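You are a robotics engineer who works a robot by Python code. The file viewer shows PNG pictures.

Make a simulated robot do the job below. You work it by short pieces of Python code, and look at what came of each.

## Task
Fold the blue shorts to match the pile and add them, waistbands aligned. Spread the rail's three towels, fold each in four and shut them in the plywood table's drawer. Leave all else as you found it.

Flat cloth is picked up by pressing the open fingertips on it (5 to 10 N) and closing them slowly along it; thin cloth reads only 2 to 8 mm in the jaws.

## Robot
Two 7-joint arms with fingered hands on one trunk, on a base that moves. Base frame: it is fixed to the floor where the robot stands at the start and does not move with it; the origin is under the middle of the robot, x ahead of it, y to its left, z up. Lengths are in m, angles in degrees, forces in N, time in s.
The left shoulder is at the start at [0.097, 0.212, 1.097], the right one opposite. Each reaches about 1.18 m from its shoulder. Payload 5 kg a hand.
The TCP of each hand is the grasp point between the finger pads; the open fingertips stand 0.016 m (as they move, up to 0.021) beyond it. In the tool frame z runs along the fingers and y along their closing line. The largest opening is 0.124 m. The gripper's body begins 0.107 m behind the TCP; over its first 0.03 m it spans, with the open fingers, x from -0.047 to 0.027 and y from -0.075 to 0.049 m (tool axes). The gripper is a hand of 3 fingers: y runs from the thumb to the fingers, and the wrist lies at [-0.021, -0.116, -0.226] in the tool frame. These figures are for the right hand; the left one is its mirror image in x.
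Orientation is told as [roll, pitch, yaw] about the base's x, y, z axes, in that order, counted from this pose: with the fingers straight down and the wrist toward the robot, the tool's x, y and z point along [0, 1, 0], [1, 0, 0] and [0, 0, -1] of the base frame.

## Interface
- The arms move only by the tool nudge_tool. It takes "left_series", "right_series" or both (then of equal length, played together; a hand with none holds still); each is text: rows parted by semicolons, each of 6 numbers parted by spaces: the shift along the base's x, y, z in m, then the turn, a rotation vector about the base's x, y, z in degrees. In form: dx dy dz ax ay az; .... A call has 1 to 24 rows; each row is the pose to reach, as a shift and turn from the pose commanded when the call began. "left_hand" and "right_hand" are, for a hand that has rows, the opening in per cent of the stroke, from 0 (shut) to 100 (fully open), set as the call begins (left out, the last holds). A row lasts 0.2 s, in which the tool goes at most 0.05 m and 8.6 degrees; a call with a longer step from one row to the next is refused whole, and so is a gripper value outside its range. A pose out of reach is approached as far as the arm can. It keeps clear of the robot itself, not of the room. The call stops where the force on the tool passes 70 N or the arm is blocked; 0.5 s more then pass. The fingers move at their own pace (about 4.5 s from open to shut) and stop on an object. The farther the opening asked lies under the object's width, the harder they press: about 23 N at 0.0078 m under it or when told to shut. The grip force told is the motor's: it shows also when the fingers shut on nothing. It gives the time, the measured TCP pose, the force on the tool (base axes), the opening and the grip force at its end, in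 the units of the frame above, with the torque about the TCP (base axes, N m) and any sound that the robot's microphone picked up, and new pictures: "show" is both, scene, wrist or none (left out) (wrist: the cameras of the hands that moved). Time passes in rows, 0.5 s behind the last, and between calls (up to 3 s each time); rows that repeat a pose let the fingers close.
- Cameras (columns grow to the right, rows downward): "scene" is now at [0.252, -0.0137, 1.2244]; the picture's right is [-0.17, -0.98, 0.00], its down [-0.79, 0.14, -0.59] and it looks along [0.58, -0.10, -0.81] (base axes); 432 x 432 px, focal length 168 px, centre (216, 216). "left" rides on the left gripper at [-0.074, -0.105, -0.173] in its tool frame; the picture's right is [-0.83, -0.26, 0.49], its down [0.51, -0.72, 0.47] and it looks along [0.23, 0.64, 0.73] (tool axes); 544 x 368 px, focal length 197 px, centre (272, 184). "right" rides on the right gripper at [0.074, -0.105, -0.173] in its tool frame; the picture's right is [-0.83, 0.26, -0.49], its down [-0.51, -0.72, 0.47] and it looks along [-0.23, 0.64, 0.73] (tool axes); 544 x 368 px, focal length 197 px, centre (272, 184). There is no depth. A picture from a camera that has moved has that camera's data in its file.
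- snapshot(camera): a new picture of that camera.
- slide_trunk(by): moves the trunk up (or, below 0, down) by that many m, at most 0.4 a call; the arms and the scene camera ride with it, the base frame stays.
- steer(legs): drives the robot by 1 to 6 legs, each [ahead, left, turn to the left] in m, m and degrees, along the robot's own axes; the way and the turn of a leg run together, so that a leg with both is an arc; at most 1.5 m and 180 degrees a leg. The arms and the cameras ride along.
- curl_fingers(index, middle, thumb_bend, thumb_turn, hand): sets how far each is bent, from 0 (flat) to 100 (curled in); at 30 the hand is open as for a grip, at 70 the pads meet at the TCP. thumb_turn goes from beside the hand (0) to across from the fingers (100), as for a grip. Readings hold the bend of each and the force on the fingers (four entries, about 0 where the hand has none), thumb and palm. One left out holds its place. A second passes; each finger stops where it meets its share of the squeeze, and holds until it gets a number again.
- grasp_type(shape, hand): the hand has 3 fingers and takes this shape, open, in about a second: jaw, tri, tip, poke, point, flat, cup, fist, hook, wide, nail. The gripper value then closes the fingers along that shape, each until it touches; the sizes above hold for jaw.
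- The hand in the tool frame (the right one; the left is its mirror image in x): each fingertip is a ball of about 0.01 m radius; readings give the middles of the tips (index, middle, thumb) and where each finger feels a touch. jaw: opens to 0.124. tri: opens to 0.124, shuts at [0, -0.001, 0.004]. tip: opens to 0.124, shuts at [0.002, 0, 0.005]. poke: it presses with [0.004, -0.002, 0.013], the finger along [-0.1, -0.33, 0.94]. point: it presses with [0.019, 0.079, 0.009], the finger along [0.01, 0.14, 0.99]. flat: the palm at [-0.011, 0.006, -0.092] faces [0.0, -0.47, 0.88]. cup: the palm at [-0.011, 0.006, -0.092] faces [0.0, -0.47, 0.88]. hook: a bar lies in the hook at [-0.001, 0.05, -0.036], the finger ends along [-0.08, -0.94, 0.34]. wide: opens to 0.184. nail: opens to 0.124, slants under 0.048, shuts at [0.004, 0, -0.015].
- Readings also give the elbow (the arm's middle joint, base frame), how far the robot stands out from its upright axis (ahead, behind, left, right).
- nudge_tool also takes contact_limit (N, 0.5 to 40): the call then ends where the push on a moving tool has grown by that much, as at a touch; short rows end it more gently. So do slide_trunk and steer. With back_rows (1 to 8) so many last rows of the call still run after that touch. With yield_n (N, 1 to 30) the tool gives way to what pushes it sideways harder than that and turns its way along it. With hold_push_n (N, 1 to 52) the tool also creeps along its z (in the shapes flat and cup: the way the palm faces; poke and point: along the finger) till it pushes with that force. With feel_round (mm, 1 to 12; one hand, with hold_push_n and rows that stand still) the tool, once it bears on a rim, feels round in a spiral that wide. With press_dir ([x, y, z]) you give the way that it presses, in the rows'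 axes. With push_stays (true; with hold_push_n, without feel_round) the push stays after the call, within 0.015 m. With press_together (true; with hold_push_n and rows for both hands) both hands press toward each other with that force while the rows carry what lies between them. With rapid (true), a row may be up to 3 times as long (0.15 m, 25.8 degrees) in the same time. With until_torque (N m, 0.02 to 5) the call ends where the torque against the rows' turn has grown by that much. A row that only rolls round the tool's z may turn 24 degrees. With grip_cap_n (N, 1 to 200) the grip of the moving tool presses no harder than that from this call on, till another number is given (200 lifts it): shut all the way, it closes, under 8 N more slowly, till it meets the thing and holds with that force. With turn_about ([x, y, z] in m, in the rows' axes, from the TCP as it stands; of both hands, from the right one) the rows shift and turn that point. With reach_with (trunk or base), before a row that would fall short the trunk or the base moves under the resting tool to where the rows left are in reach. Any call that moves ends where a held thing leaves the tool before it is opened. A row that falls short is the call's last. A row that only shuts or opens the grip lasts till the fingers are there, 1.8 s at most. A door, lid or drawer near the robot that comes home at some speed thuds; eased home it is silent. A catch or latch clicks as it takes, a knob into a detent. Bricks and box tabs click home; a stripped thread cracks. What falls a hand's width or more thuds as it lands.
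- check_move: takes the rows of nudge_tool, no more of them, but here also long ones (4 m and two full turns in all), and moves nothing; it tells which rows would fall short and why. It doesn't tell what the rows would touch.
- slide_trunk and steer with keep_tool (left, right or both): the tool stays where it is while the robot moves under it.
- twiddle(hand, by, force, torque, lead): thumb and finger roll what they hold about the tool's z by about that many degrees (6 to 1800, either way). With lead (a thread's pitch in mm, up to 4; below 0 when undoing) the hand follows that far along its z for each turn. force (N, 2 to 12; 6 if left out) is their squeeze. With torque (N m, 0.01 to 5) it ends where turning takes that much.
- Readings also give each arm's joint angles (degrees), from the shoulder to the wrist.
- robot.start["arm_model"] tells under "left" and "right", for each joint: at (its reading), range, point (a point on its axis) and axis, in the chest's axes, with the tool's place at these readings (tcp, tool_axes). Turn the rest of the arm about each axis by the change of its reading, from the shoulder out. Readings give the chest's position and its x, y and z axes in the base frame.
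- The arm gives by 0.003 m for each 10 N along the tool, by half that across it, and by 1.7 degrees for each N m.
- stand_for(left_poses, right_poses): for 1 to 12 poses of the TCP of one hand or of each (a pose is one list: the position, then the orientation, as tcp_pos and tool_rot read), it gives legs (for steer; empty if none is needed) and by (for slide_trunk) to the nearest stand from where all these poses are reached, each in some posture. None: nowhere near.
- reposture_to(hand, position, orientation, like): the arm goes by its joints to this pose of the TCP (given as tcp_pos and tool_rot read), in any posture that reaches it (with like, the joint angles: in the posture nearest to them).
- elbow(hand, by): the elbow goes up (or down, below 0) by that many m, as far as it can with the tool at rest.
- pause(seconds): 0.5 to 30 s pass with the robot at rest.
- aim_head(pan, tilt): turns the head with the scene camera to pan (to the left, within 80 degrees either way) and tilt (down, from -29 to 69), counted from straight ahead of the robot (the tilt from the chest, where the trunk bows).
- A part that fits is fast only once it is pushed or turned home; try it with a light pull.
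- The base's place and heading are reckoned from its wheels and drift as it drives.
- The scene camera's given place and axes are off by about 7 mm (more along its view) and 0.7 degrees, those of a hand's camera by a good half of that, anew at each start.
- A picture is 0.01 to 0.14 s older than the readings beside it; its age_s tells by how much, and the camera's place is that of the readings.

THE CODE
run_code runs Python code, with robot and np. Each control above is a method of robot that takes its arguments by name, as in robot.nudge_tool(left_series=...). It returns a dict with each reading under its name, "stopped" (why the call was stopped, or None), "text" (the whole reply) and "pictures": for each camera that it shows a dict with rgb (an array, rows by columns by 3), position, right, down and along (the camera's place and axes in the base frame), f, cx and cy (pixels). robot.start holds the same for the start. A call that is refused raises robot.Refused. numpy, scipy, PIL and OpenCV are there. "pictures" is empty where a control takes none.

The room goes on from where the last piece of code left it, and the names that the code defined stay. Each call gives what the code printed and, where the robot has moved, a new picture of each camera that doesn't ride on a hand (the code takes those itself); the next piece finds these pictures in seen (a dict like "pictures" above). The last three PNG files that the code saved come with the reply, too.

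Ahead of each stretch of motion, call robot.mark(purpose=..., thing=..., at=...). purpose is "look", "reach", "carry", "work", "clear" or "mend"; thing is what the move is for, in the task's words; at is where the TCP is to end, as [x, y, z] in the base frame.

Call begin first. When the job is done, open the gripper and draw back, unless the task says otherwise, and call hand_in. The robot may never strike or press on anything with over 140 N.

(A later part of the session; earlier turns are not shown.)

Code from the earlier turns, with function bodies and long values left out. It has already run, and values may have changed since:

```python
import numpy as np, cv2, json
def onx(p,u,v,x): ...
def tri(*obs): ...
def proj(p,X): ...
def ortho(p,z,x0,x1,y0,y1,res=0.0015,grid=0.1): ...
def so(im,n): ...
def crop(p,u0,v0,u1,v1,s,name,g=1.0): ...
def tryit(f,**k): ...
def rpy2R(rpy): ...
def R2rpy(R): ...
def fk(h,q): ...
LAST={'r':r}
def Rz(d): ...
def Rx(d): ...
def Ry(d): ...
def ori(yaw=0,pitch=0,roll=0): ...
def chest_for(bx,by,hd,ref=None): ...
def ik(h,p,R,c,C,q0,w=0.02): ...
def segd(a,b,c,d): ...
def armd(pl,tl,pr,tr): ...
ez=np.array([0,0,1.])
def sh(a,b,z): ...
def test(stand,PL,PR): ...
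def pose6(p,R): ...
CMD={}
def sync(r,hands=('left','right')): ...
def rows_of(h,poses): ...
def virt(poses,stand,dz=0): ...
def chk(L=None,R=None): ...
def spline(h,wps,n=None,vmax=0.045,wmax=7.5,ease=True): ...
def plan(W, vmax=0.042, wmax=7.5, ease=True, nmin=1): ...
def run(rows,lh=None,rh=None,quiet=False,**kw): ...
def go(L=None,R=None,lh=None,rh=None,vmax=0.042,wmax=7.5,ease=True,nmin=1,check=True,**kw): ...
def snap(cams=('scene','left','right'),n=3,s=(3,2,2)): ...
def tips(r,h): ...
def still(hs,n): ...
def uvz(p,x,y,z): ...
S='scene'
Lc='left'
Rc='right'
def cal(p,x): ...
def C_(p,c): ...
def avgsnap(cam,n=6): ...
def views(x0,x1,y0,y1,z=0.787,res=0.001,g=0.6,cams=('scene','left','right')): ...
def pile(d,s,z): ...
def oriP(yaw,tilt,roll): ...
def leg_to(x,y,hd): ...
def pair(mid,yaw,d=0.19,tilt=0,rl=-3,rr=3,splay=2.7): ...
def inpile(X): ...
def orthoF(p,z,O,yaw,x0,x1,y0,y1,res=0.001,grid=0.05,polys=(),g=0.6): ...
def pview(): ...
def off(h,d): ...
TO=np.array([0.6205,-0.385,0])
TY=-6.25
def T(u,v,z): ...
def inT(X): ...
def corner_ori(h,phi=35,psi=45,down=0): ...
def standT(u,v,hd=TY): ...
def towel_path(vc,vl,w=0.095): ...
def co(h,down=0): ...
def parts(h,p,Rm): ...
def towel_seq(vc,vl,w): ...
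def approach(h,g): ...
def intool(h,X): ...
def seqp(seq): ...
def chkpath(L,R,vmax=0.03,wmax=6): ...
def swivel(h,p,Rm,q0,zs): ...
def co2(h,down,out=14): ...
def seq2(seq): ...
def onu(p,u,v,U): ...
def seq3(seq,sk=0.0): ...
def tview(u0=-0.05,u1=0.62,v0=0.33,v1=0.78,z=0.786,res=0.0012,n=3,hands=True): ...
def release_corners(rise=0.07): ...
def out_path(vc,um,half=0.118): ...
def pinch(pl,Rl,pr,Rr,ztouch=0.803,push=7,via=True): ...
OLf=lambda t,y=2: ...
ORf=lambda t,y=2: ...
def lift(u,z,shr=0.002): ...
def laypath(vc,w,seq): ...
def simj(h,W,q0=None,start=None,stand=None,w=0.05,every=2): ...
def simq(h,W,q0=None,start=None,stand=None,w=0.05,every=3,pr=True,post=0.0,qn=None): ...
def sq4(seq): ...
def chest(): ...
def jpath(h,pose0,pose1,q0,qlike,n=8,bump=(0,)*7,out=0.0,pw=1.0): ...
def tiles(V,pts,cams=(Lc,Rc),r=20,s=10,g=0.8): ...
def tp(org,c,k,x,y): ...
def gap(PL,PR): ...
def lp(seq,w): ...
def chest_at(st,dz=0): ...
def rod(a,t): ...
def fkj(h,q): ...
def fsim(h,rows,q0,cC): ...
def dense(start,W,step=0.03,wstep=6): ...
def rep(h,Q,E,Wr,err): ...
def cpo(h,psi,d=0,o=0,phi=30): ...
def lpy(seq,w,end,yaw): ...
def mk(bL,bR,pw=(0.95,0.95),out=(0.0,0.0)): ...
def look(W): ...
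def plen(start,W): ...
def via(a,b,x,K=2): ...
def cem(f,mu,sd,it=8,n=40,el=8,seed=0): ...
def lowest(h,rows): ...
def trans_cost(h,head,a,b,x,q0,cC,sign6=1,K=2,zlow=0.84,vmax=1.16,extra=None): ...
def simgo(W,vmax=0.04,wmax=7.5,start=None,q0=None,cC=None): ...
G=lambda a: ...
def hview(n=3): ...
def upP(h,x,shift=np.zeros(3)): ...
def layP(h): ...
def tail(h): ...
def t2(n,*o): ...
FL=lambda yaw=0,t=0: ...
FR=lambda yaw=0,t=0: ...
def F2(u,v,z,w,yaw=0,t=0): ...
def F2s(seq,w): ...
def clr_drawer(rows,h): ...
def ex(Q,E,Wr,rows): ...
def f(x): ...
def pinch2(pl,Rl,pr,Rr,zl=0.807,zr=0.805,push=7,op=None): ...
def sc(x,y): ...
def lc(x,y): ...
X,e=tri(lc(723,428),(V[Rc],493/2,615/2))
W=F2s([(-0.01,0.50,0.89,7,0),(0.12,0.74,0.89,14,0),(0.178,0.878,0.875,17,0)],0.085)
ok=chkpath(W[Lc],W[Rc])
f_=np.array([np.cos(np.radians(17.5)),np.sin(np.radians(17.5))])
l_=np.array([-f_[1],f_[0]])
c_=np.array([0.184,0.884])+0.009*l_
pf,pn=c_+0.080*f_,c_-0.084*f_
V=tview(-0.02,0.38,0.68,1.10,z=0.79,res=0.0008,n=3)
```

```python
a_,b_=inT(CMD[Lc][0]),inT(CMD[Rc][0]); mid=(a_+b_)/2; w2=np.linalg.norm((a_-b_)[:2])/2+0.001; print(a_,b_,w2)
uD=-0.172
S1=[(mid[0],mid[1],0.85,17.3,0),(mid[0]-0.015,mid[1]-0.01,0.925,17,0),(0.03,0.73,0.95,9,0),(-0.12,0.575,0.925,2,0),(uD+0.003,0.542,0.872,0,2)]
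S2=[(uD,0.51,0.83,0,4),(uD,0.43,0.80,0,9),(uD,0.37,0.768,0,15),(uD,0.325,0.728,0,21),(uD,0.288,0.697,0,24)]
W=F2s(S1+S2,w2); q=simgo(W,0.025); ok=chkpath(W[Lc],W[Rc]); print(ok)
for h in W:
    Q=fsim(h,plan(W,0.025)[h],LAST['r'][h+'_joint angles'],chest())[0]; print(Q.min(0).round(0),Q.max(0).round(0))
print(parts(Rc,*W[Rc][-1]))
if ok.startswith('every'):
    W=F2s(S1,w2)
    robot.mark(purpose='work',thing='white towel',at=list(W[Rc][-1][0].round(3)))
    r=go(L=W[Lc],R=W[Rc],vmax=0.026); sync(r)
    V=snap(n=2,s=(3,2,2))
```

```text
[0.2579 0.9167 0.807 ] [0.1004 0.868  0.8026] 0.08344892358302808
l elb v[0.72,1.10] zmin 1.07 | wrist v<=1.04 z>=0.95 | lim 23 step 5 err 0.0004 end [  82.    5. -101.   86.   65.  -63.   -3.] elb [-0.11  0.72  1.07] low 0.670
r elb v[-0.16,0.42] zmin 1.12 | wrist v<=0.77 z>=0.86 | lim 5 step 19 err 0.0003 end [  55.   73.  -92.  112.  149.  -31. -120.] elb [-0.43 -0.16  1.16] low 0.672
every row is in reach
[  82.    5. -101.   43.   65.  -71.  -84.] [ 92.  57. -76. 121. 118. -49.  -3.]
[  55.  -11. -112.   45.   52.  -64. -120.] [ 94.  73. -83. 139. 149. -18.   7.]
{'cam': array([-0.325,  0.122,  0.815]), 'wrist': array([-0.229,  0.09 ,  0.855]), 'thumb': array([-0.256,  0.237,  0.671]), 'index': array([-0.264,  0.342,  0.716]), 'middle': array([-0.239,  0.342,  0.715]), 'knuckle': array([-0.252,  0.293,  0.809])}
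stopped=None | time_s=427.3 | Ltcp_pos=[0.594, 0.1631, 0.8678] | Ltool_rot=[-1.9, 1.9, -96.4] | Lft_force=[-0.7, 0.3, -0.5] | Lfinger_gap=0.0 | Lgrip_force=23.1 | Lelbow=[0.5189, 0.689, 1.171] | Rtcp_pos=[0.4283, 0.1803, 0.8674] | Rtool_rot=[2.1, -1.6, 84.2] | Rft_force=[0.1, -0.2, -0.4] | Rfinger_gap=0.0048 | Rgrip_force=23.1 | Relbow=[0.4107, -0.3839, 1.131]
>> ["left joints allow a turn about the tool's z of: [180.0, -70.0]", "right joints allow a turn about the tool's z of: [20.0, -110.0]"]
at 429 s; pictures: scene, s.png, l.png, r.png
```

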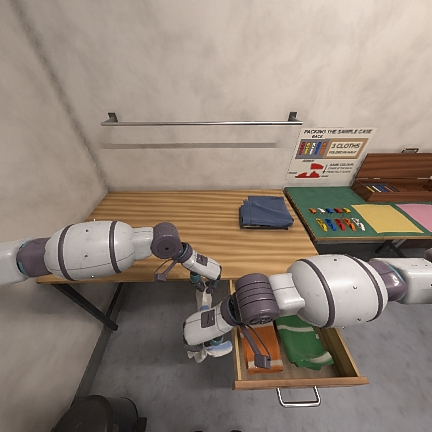

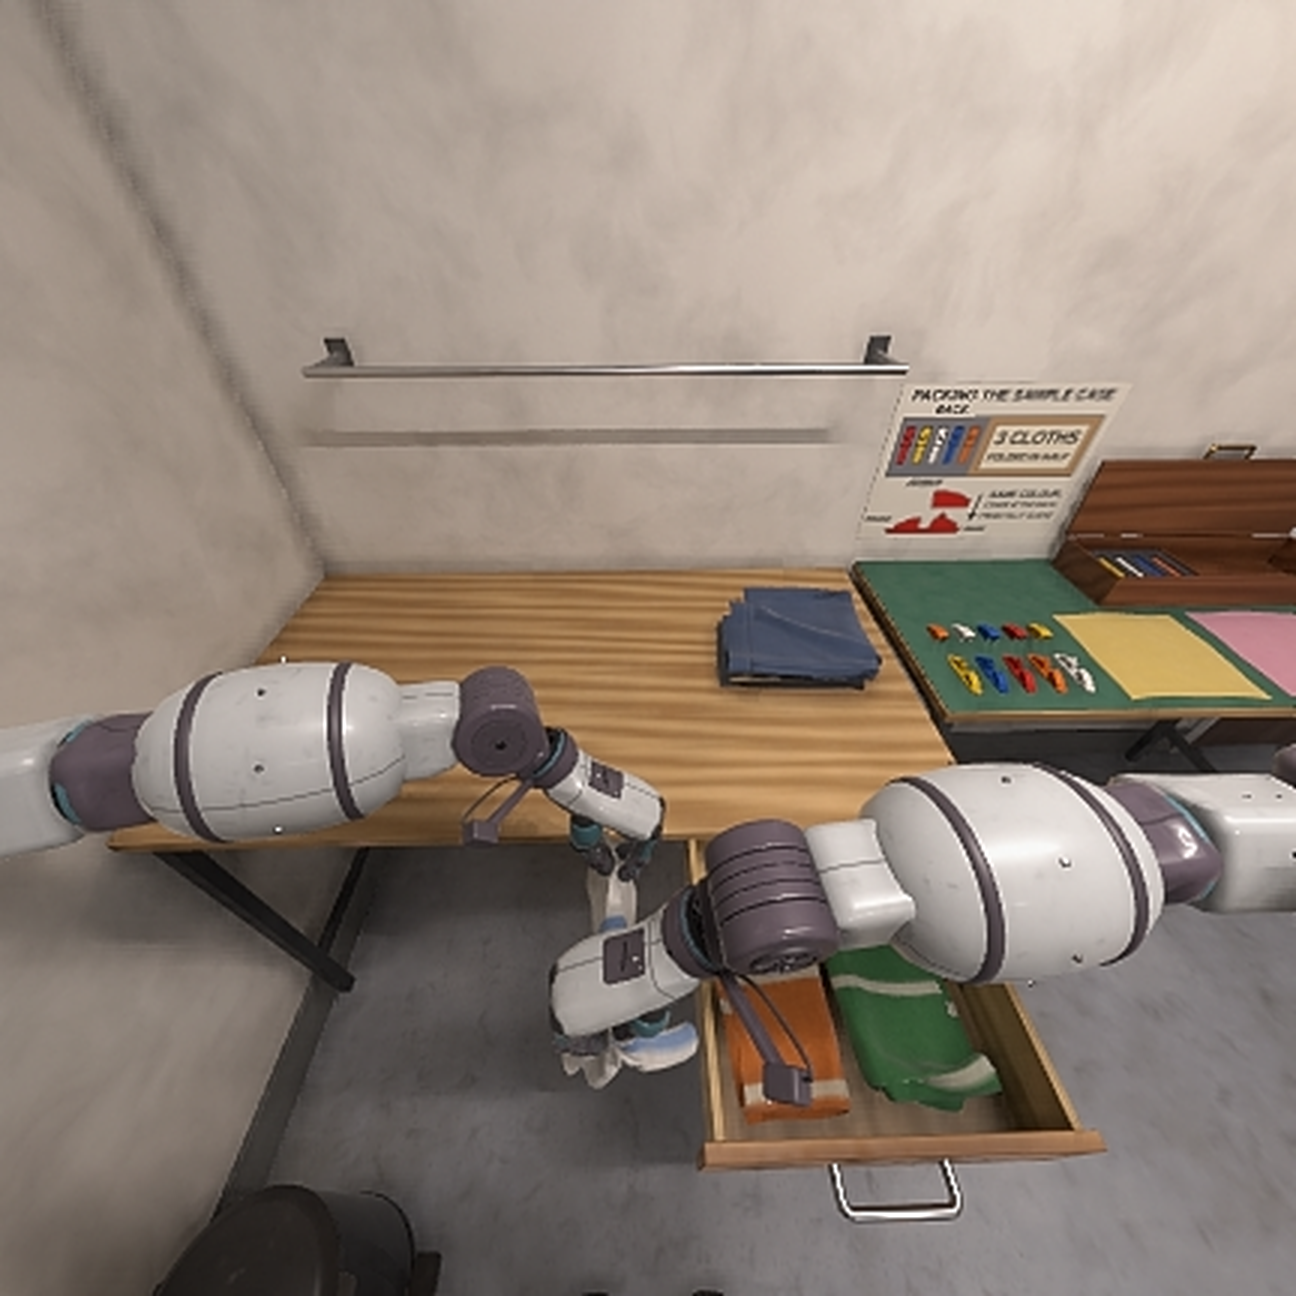

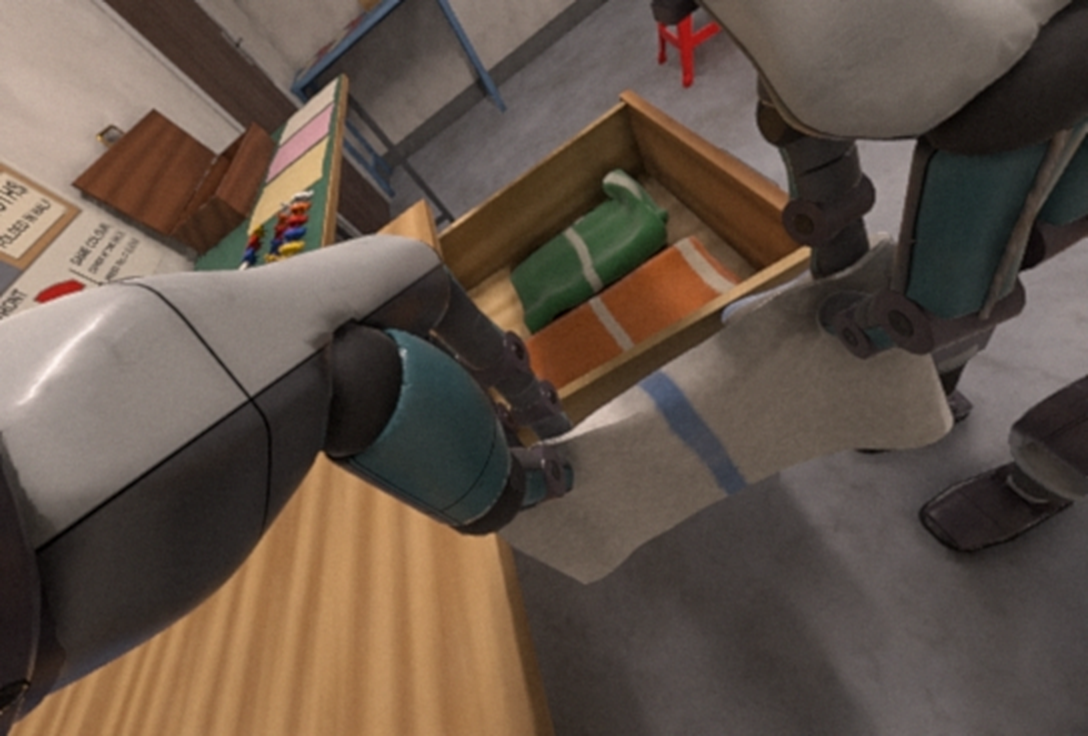

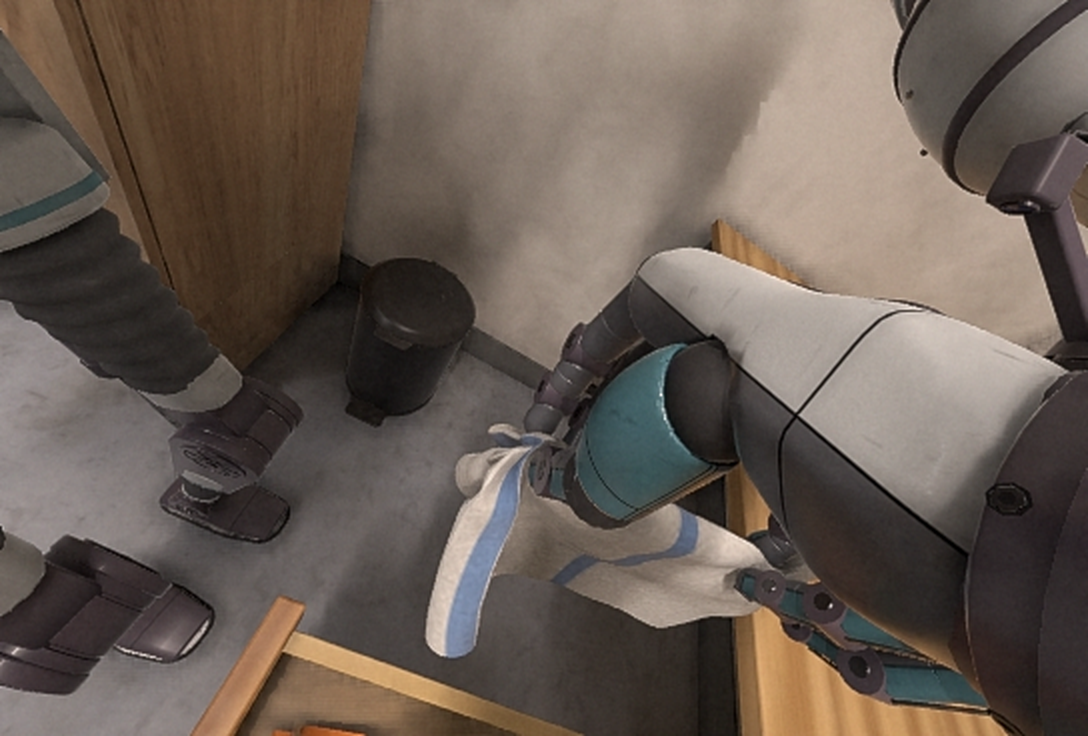

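```python
print(inT(CMD[Rc][0]).round(3),LAST['r']['right_joint angles'])
t2('lead near',(S,697,1040),(Rc,448,657)); t2('lead near',(S,697,1040),(Rc,448,657),(Lc,724,312)); t2('trail near',(S,567,1072),(Lc,950,428))
for S2 in ([(uD,0.548,0.835,0,14),(uD,0.51,0.812,0,20),(uD,0.43,0.80,0,22),(uD,0.37,0.772,0,23),(uD,0.325,0.73,0,24),(uD,0.288,0.697,0,24)],
           [(uD,0.55,0.83,0,10),(uD,0.51,0.808,0,14),(uD,0.43,0.797,0,17),(uD,0.37,0.77,0,20),(uD,0.325,0.73,0,22),(uD,0.288,0.697,0,22)]):
    W=F2s(S2,w2+0.001); q=simgo(W,0.022); print(chkpath(W[Lc],W[Rc]))
    Q=fsim(Rc,plan(W,0.022)[Rc],LAST['r']['right_joint angles'],chest())[0]; print(Q[::2].round(0))
```

```text
[-0.253  0.541  0.867] [82.1, 45.1, -97.8, 138.4, 53.8, -48.6, 6.8]
lead near [-0.2407  0.4484  0.7578] [0.0021, 0.0021]
lead near [-0.2374  0.4483  0.7439] [0.0025, 0.0024, 0.0003]
trail near [-0.2731  0.5954  0.7728] [0.0044, 0.0044]
l elb v[0.73,1.05] zmin 1.07 | wrist v<=0.64 z>=0.95 | lim 24 step 5 err 0.0004 end [  82.    5. -101.   86.   64.  -63.   -4.] elb [-0.11  0.73  1.07] low 0.670
r elb v[-0.10,-0.03] zmin 1.11 | wrist v<=0.41 z>=0.86 | lim -22 step 19 err 0.0006 end [ 110.   49. -169.  112.   49.   38.   -8.] elb [-0.2  -0.06  1.27] low 0.672
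every row is in reach
[[  79.   47.  -98.  137.   52.  -43.    5.]
 [  75.   52. -101.  134.   52.  -25.   -5.]
 [  82.   58. -113.  132.   66.  -12.  -21.]
 [ 105.   55. -141.  131.   68.    5.  -20.]
 [ 114.   51. -156.  128.   62.   16.  -14.]
 [ 116.   50. -163.  125.   57.   24.  -11.]
 [ 114.   49. -166.  120.   53.   30.   -9.]
 [ 112.   49. -168.  115.   50.   35.   -8.]
 [ 110.   49. -169.  112.   49.   38.   -8.]]
l elb v[0.73,1.05] zmin 1.07 | wrist v<=0.65 z>=0.95 | lim 24 step 4 err 0.0004 end [  81.    6. -100.   87.   64.  -62.   -4.] elb [-0.11  0.73  1.07] low 0.672
r elb v[-0.16,-0.02] zmin 1.11 | wrist v<=0.42 z>=0.86 | lim 7 step 18 err 0.0003 end [  59.   73.  -96.  113.  146.  -29. -118.] elb [-0.42 -0.16  1.17] low 0.674
every row is in reach
[[  80.   46.  -98.  137.   52.  -45.    6.]
 [  75.   49. -100.  134.   49.  -34.    0.]
 [  77.   56. -105.  133.   56.  -24.  -10.]
 [  83.   60. -113.  132.   67.  -17.  -23.]
 [  91.   64. -124.  131.   94.  -10.  -51.]
 [  81.   70. -113.  128.  119.  -16.  -81.]
 [  71.   72. -105.  123.  132.  -21.  -98.]
 [  64.   73.  -99.  118.  141.  -25. -110.]
 [  60.   73.  -97.  114.  146.  -28. -117.]]
at 429 s; pictures: scene
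```

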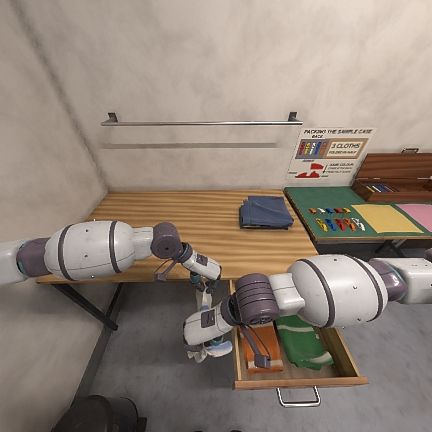

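```python
S2=[(uD,0.562,0.835,0,8),(uD,0.525,0.808,0,12),(uD,0.43,0.797,0,16),(uD,0.37,0.77,0,19),(uD,0.32,0.732,0,20),(uD,0.278,0.70,0,20)]
W=F2s(S2,w2+0.001); q=simgo(W,0.02)
if q[Rc][5]<0:
    robot.mark(purpose='carry',thing='white towel',at=list(W[Rc][-1][0].round(3)))
    r=go(L=W[Lc],R=W[Rc],vmax=0.02)
    if r:
        print(r['left_joint angles'],r['right_joint angles'])
        V=snap(n=3,s=(3,2,2)); crop(V[S],222,268,380,400,7,'s.png',0.7)
```

```text
l elb v[0.73,1.06] zmin 1.06 | wrist v<=0.65 z>=0.95 | lim 24 step 3 err 0.0004 end [ 81.   6. -99.  87.  64. -60.  -4.] elb [-0.11  0.73  1.06] low 0.677
r elb v[-0.16,-0.02] zmin 1.10 | wrist v<=0.42 z>=0.87 | lim 7 step 18 err 0.0003 end [  62.   74.  -99.  114.  144.  -28. -115.] elb [-0.42 -0.16  1.18] low 0.678
stopped=None | time_s=433.2 | Ltcp_pos=[0.5642, -0.0993, 0.7] | Ltool_rot=[-2.0, 20.0, -96.7] | Lft_force=[-2.6, 0.8, -0.6] | Lfinger_gap=0.0 | Lgrip_force=23.5 | Lelbow=[0.5868, 0.3579, 1.0623] | Rtcp_pos=[0.3952, -0.0806, 0.6998] | Rtool_rot=[2.4, -20.4, 82.8] | Rft_force=[0.9, 0.1, 0.0] | Rfinger_gap=0.0048 | Rgrip_force=23.0 | Relbow=[0.18, -0.497, 1.1778]
>> ["left joints allow a turn about the tool's z of: [110.0, -70.0]", "right joints allow a turn about the tool's z of: [90.0, -110.0]"]
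[80.2, 6.5, -98.8, 87.5, 63.0, -61.0, -4.1] [59.0, 74.5, -95.2, 113.6, 142.7, -28.9, -114.2]
at 433 s; pictures: scene, l.png, r.png, s.png
```

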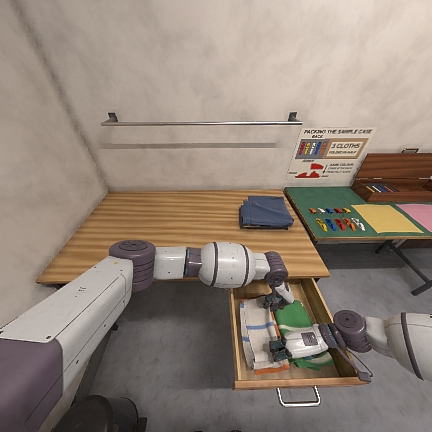

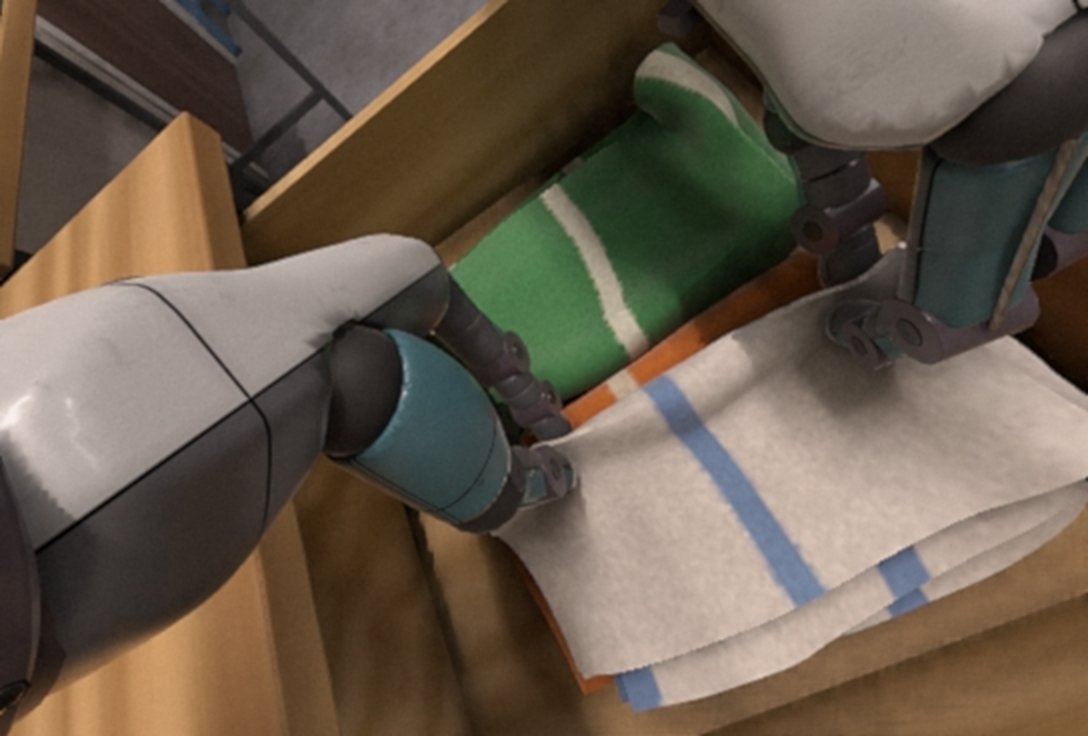

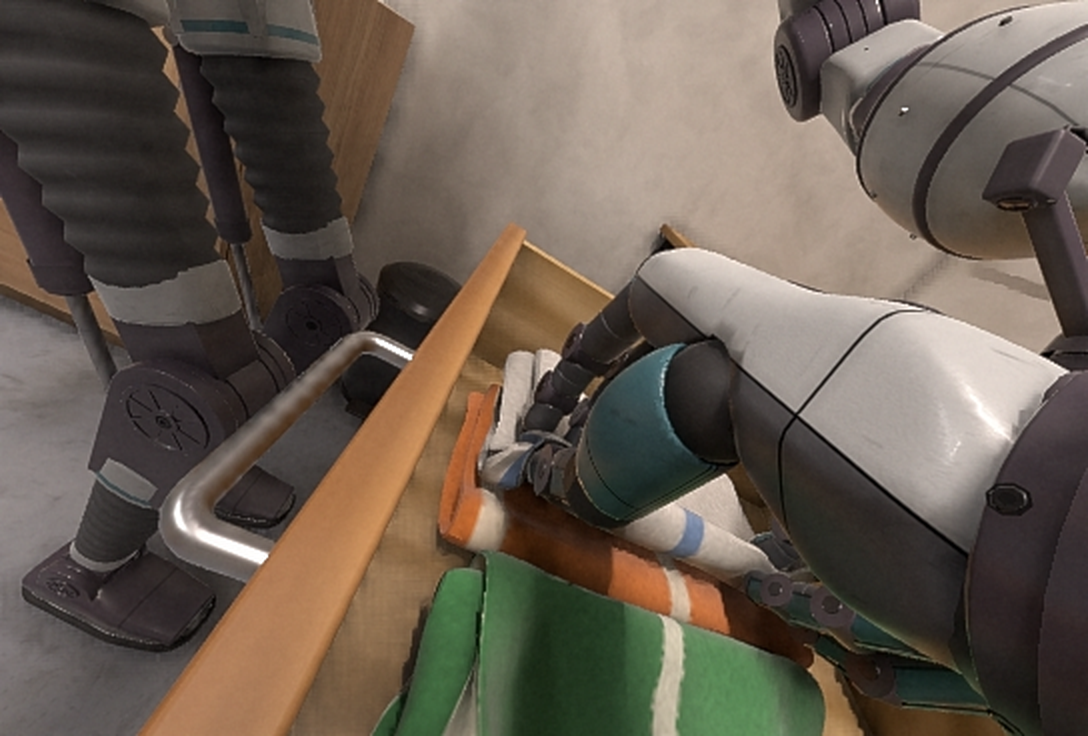

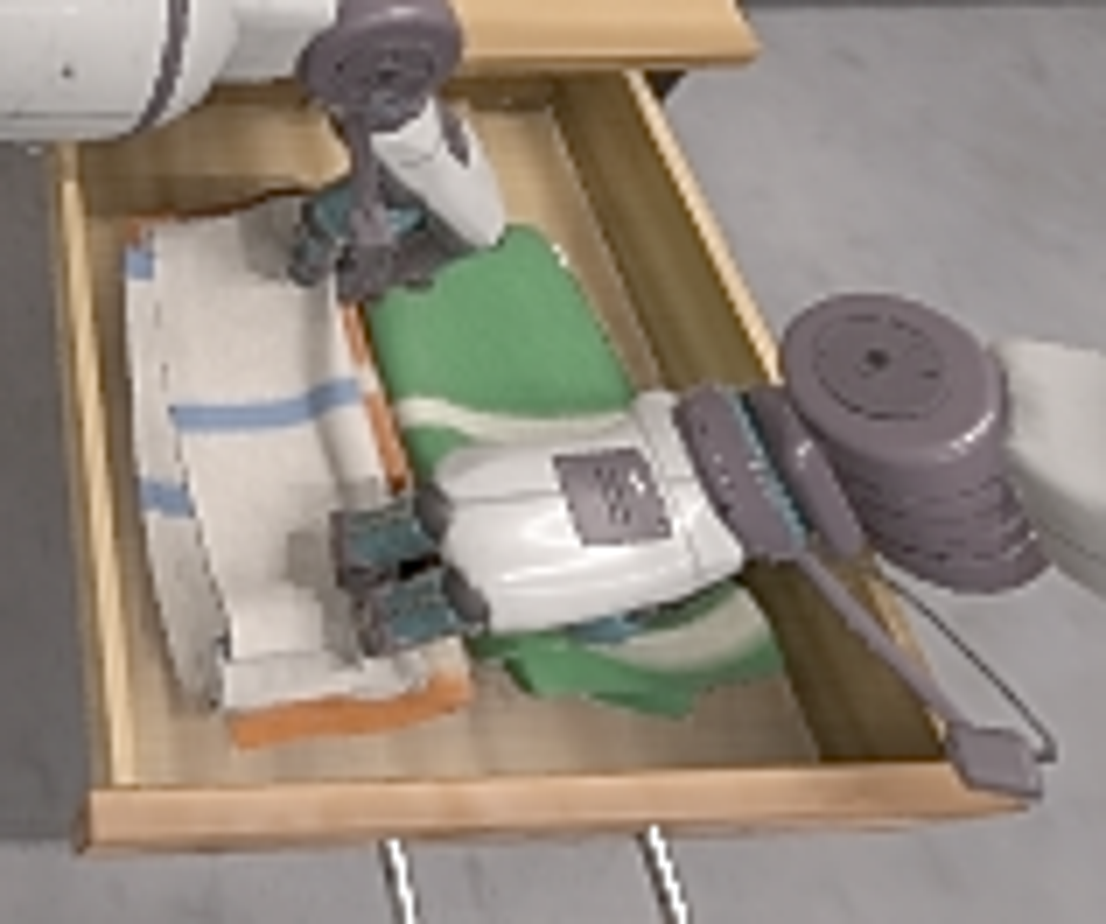

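```python
print({h:(inT(CMD[h][0])) for h in (Lc,Rc)}, uD,w2)
print(LAST['r']['text'])
```

```text
{'left': array([-0.0876,  0.278 ,  0.7   ]), 'right': array([-0.2564,  0.278 ,  0.7   ])} -0.172 0.08344892358302808
time_s: 433.2
left_tcp_pos: [0.5642, -0.0993, 0.7]
left_tool_rot: [-2.0, 20.0, -96.7]
left_ft_force: [-2.6, 0.8, -0.6]
left_ft_torque: [-0.08, -0.33, 0.07]
left_finger_gap: 0.0
left_grip_force: 23.5
left_shape: jaw
left_bend: [70.0, 71.0, 67.0, 100.0]
left_finger forces: [0.1, 0.0, 0.1, 0.0, 0.0, 0.1]
left_fingertips: [[-0.0115, 0.0062, 0.0063], [0.0155, 0.0026, 0.0048], [-0.0042, -0.0152, 0.0047]]
left_joint angles: [80.2, 6.5, -98.8, 87.5, 63.0, -61.0, -4.1]
left_elbow: [0.5868, 0.3579, 1.0623]
right_tcp_pos: [0.3952, -0.0806, 0.6998]
right_tool_rot: [2.4, -20.4, 82.8]
right_ft_force: [0.9, 0.1, 0.0]
right_ft_torque: [0.05, 0.01, 0.04]
right_finger_gap: 0.0048
right_grip_force: 23.0
right_shape: jaw
right_bend: [68.0, 68.0, 69.0, 100.0]
right_finger forces: [0.0, 0.0, 0.0, 0.0, 0.0, 0.1]
right_fingertips: [[0.0093, 0.0152, 0.0037], [-0.0163, 0.0097, 0.007], [-0.0023, -0.0092, 0.0018]]
right_joint angles: [59.0, 74.5, -95.2, 113.6, 142.7, -28.9, -114.2]
right_elbow: [0.18, -0.497, 1.1778]
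left joints allow a turn about the tool's z of: [110.0, -70.0]
right joints allow a turn about the tool's z of: [90.0, -110.0]
trunk travel left (down, up): [-0.494, 0.069]
robot x, y, heading: [0.1001, 0.176, -6.3]
stands out: [0.59, 0.26, 0.3, 0.74]
chest position: [0.1336, 0.1748, 1.3139]
chest axes: [[0.9323, -0.1006, -0.3474], [0.1074, 0.9942, 0.0002], [0.3454, -0.0375, 0.9377]]
head pan, tilt: [0.1, 42.0]
at 433 s; pictures: none, as the robot has not moved
```

```python
V=snap()
crop(V[S],222,268,380,400,7,'a.png',0.7)
```

```text
at 433 s; pictures: l.png, r.png, a.png
```

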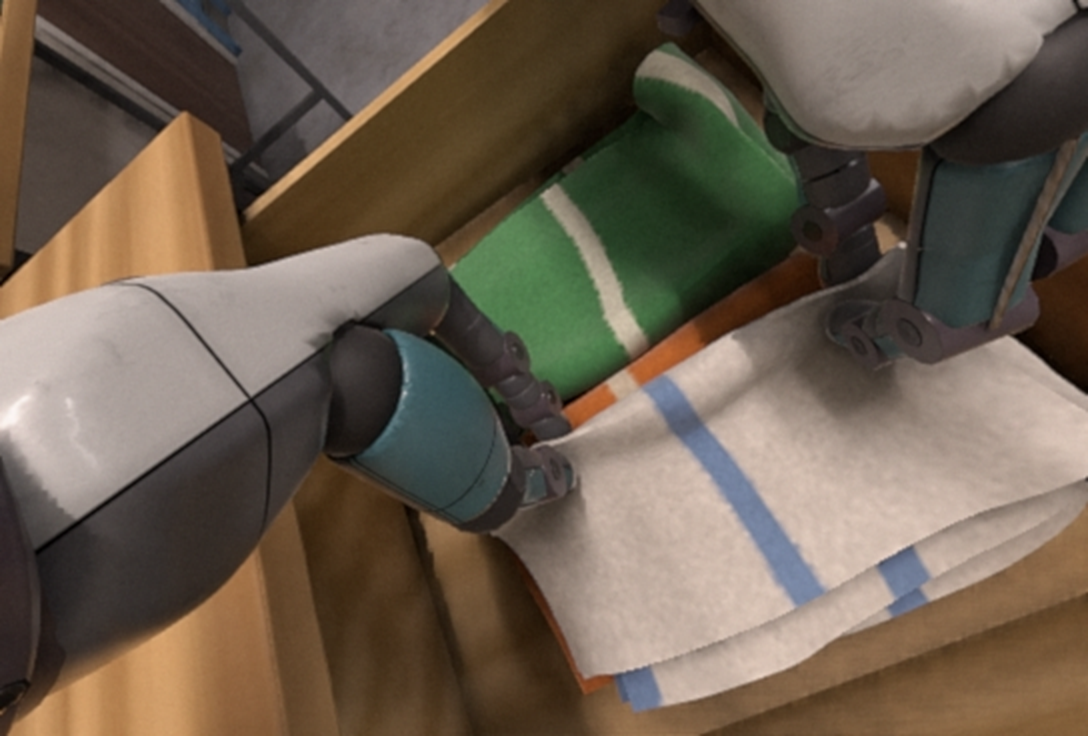

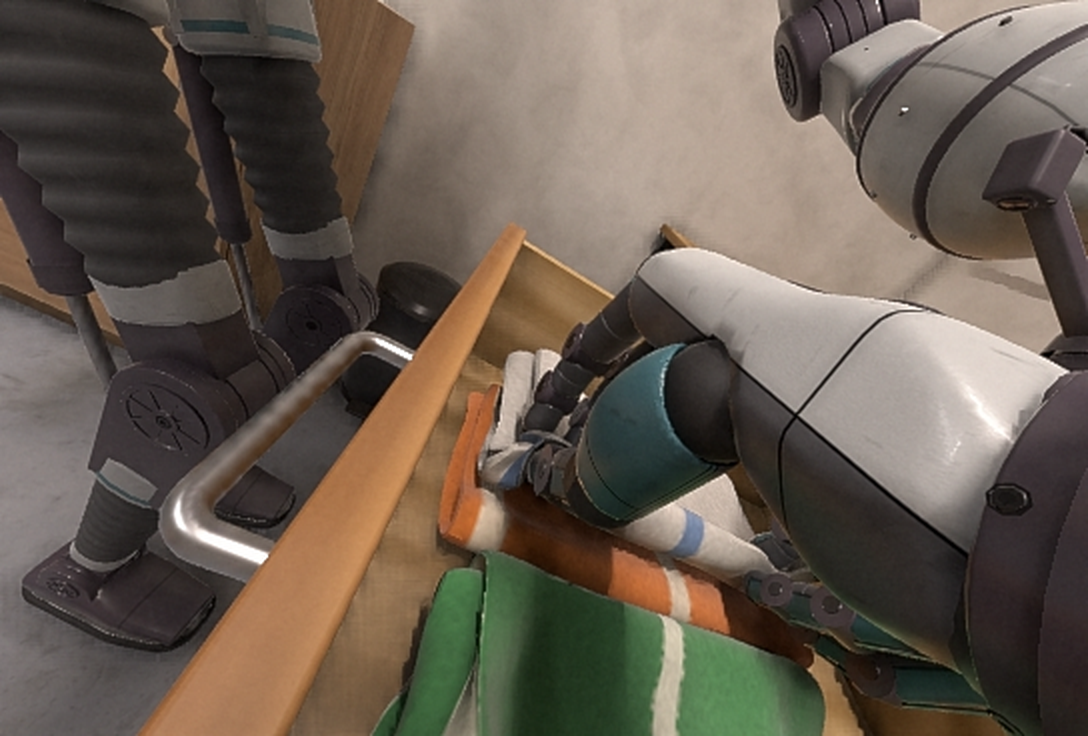

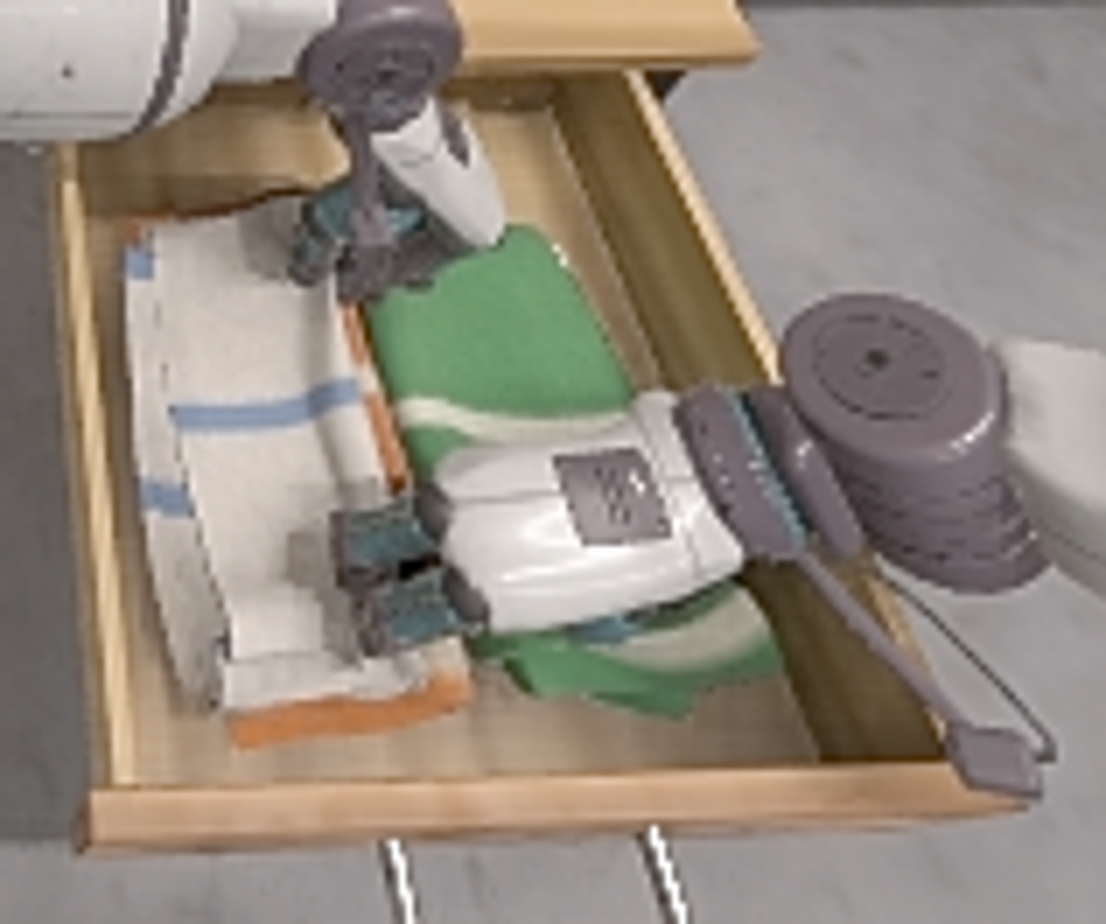

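```python
w=np.linalg.norm(CMD[Lc][0]-CMD[Rc][0])/2; print(w)
robot.mark(purpose='carry',thing='white towel',at=list(T(uD,0.278,0.692)))
P=F2s([(uD,0.278,0.692,0,20)],w-0.001)
r=go(L=P[Lc],R=P[Rc],vmax=0.01)
robot.mark(purpose='clear',thing='white towel',at=list(T(uD,0.27,0.78)))
r=run({h:[(CMD[h][0]+0.002*ez*i,CMD[h][1]) for i in (0,0,1,2,2.5)] for h in (Lc,Rc)},lh=24,rh=24)
V=snap()
crop(V[S],222,268,380,400,7,'a.png',0.7)
```

```text
0.08444892358302808
stopped=None | time_s=434.7 | Ltcp_pos=[0.5632, -0.0989, 0.6912] | Ltool_rot=[-2.0, 19.9, -96.7] | Lft_force=[-2.1, -0.3, 0.5] | Lfinger_gap=0.0 | Lgrip_force=22.7 | Lelbow=[0.586, 0.356, 1.0602] | Rtcp_pos=[0.3967, -0.0804, 0.693] | Rtool_rot=[2.4, -20.3, 82.8] | Rft_force=[-0.2, -0.4, 1.0] | Rfinger_gap=0.0048 | Rgrip_force=23.2 | Relbow=[0.1821, -0.4949, 1.1729]
>> ["left joints allow a turn about the tool's z of: [110.0, -70.0]", "right joints allow a turn about the tool's z of: [100.0, -110.0]"]
stopped=None | time_s=437.6 | Ltcp_pos=[0.5632, -0.0996, 0.697] | Ltool_rot=[-1.9, 19.9, -96.7] | Lft_force=[-1.7, 0.3, -0.8] | Lfinger_gap=0.0288 | Lgrip_force=0.0 | Lelbow=[0.587, 0.3569, 1.062] | Rtcp_pos=[0.3966, -0.0808, 0.6973] | Rtool_rot=[2.5, -20.3, 82.8] | Rft_force=[-0.1, -0.4, 0.1] | Rfinger_gap=0.0296 | Rgrip_force=0.1 | Relbow=[0.181, -0.4958, 1.1761]
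>> ["left joints allow a turn about the tool's z of: [110.0, -70.0]", "right joints allow a turn about the tool's z of: [90.0, -110.0]"]
at 438 s; pictures: scene, l.png, r.png, a.png
```

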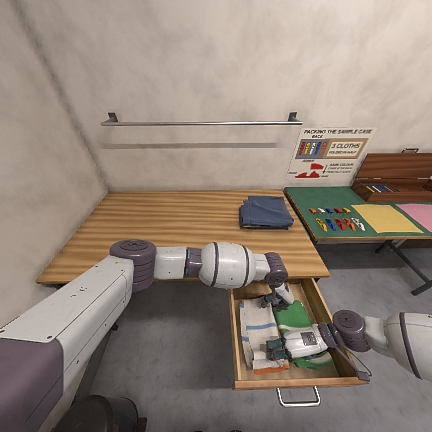

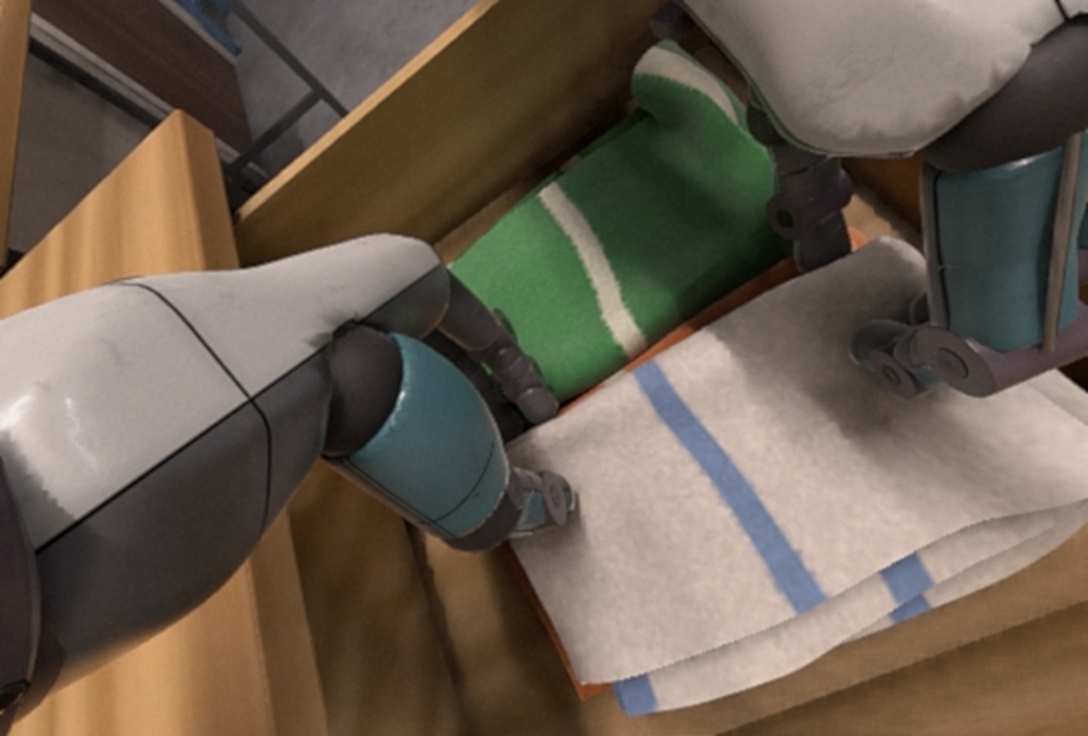

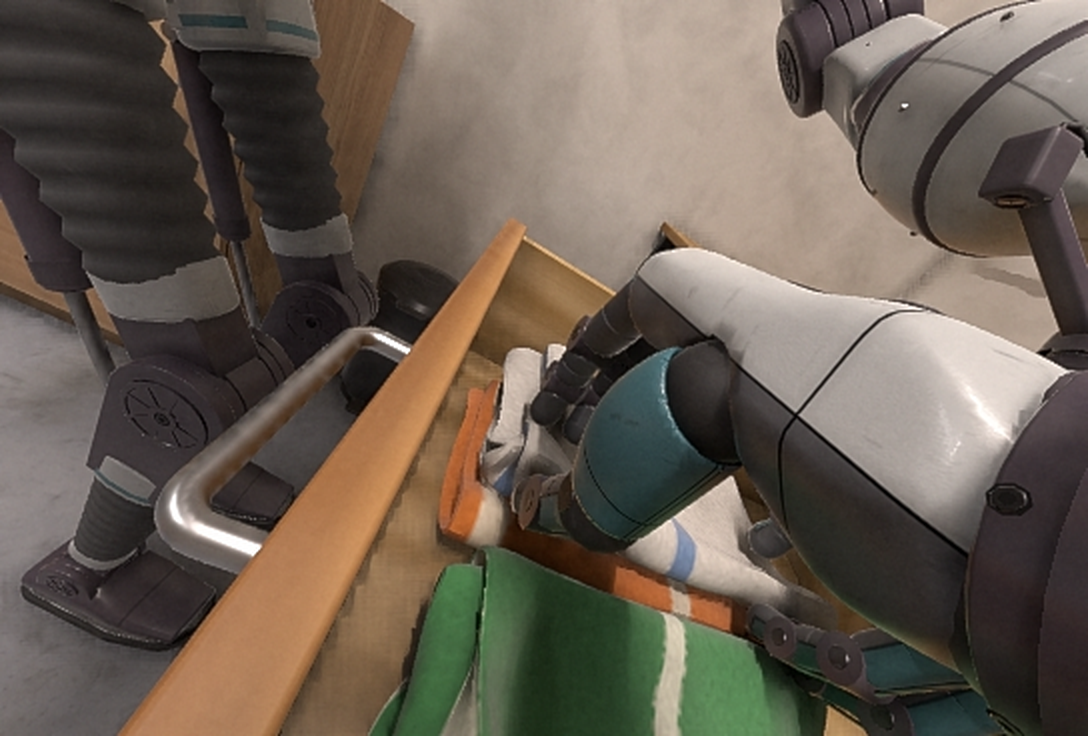

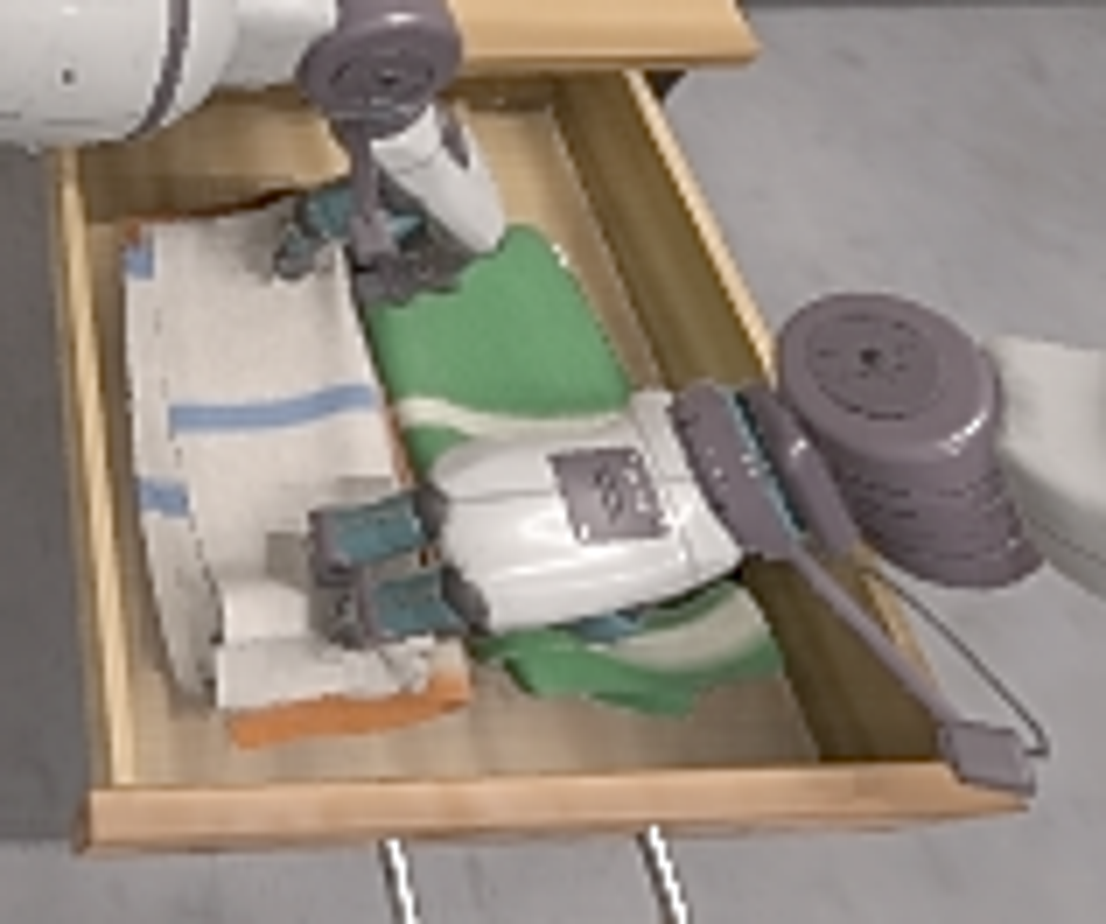

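```python
P=F2s([(uD,0.274,0.735,0,17),(uD,0.262,0.80,0,8)],w-0.001)
print(chkpath(P[Lc],P[Rc]))
simgo(P)
rows=plan(P,0.03,6)
print([round(clr_drawer(rows[h],h),3) for h in (Lc,Rc)])
```

```text
every row is in reach
l elb v[0.75,0.78] zmin 1.07 | wrist v<=0.35 z>=0.98 | lim 31 step 4 err 0.0000 end [ 83.  12. -93.  99.  65. -57.  -2.] elb [-0.11  0.78  1.09] low 0.710
r elb v[-0.18,-0.17] zmin 1.20 | wrist v<=0.12 z>=0.91 | lim 15 step 16 err 0.0002 end [  78.   83. -104.  129.  107.  -31.  -72.] elb [-0.45 -0.18  1.25] low 0.712
[np.float64(-0.02), np.float64(-0.015)]
at 438 s; pictures: scene
```

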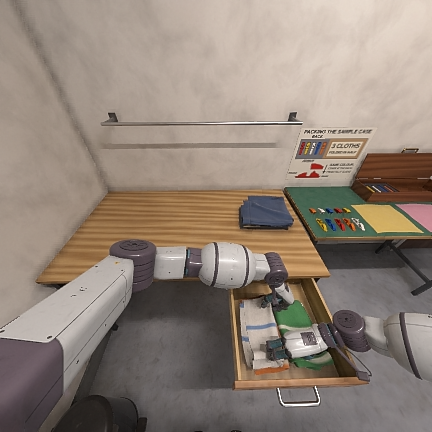

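```python
robot.mark(purpose='clear',thing='white towel',at=list(T(uD,0.262,0.79)))
P=F2s([(uD,0.274,0.735,0,18),(uD,0.262,0.785,0,10)],w-0.001)
r=go(L=P[Lc],R=P[Rc],vmax=0.025)
V=snap()
crop(V[S],222,268,380,400,7,'a.png',0.7)
```

```text
stopped=None | time_s=439.1 | Ltcp_pos=[0.5609, -0.1147, 0.7855] | Ltool_rot=[-2.0, 10.0, -96.3] | Lft_force=[-0.8, 0.2, -0.7] | Lfinger_gap=0.0288 | Lgrip_force=0.0 | Lelbow=[0.6, 0.3961, 1.084] | Rtcp_pos=[0.395, -0.0971, 0.7848] | Rtool_rot=[1.9, -10.0, 83.1] | Rft_force=[-0.1, -0.1, -0.3] | Rfinger_gap=0.0296 | Rgrip_force=0.0 | Relbow=[0.152, -0.5119, 1.2409]
>> ["left joints allow a turn about the tool's z of: [170.0, -70.0]", "right joints allow a turn about the tool's z of: [20.0, -110.0]"]
at 439 s; pictures: scene, l.png, r.png, a.png
```

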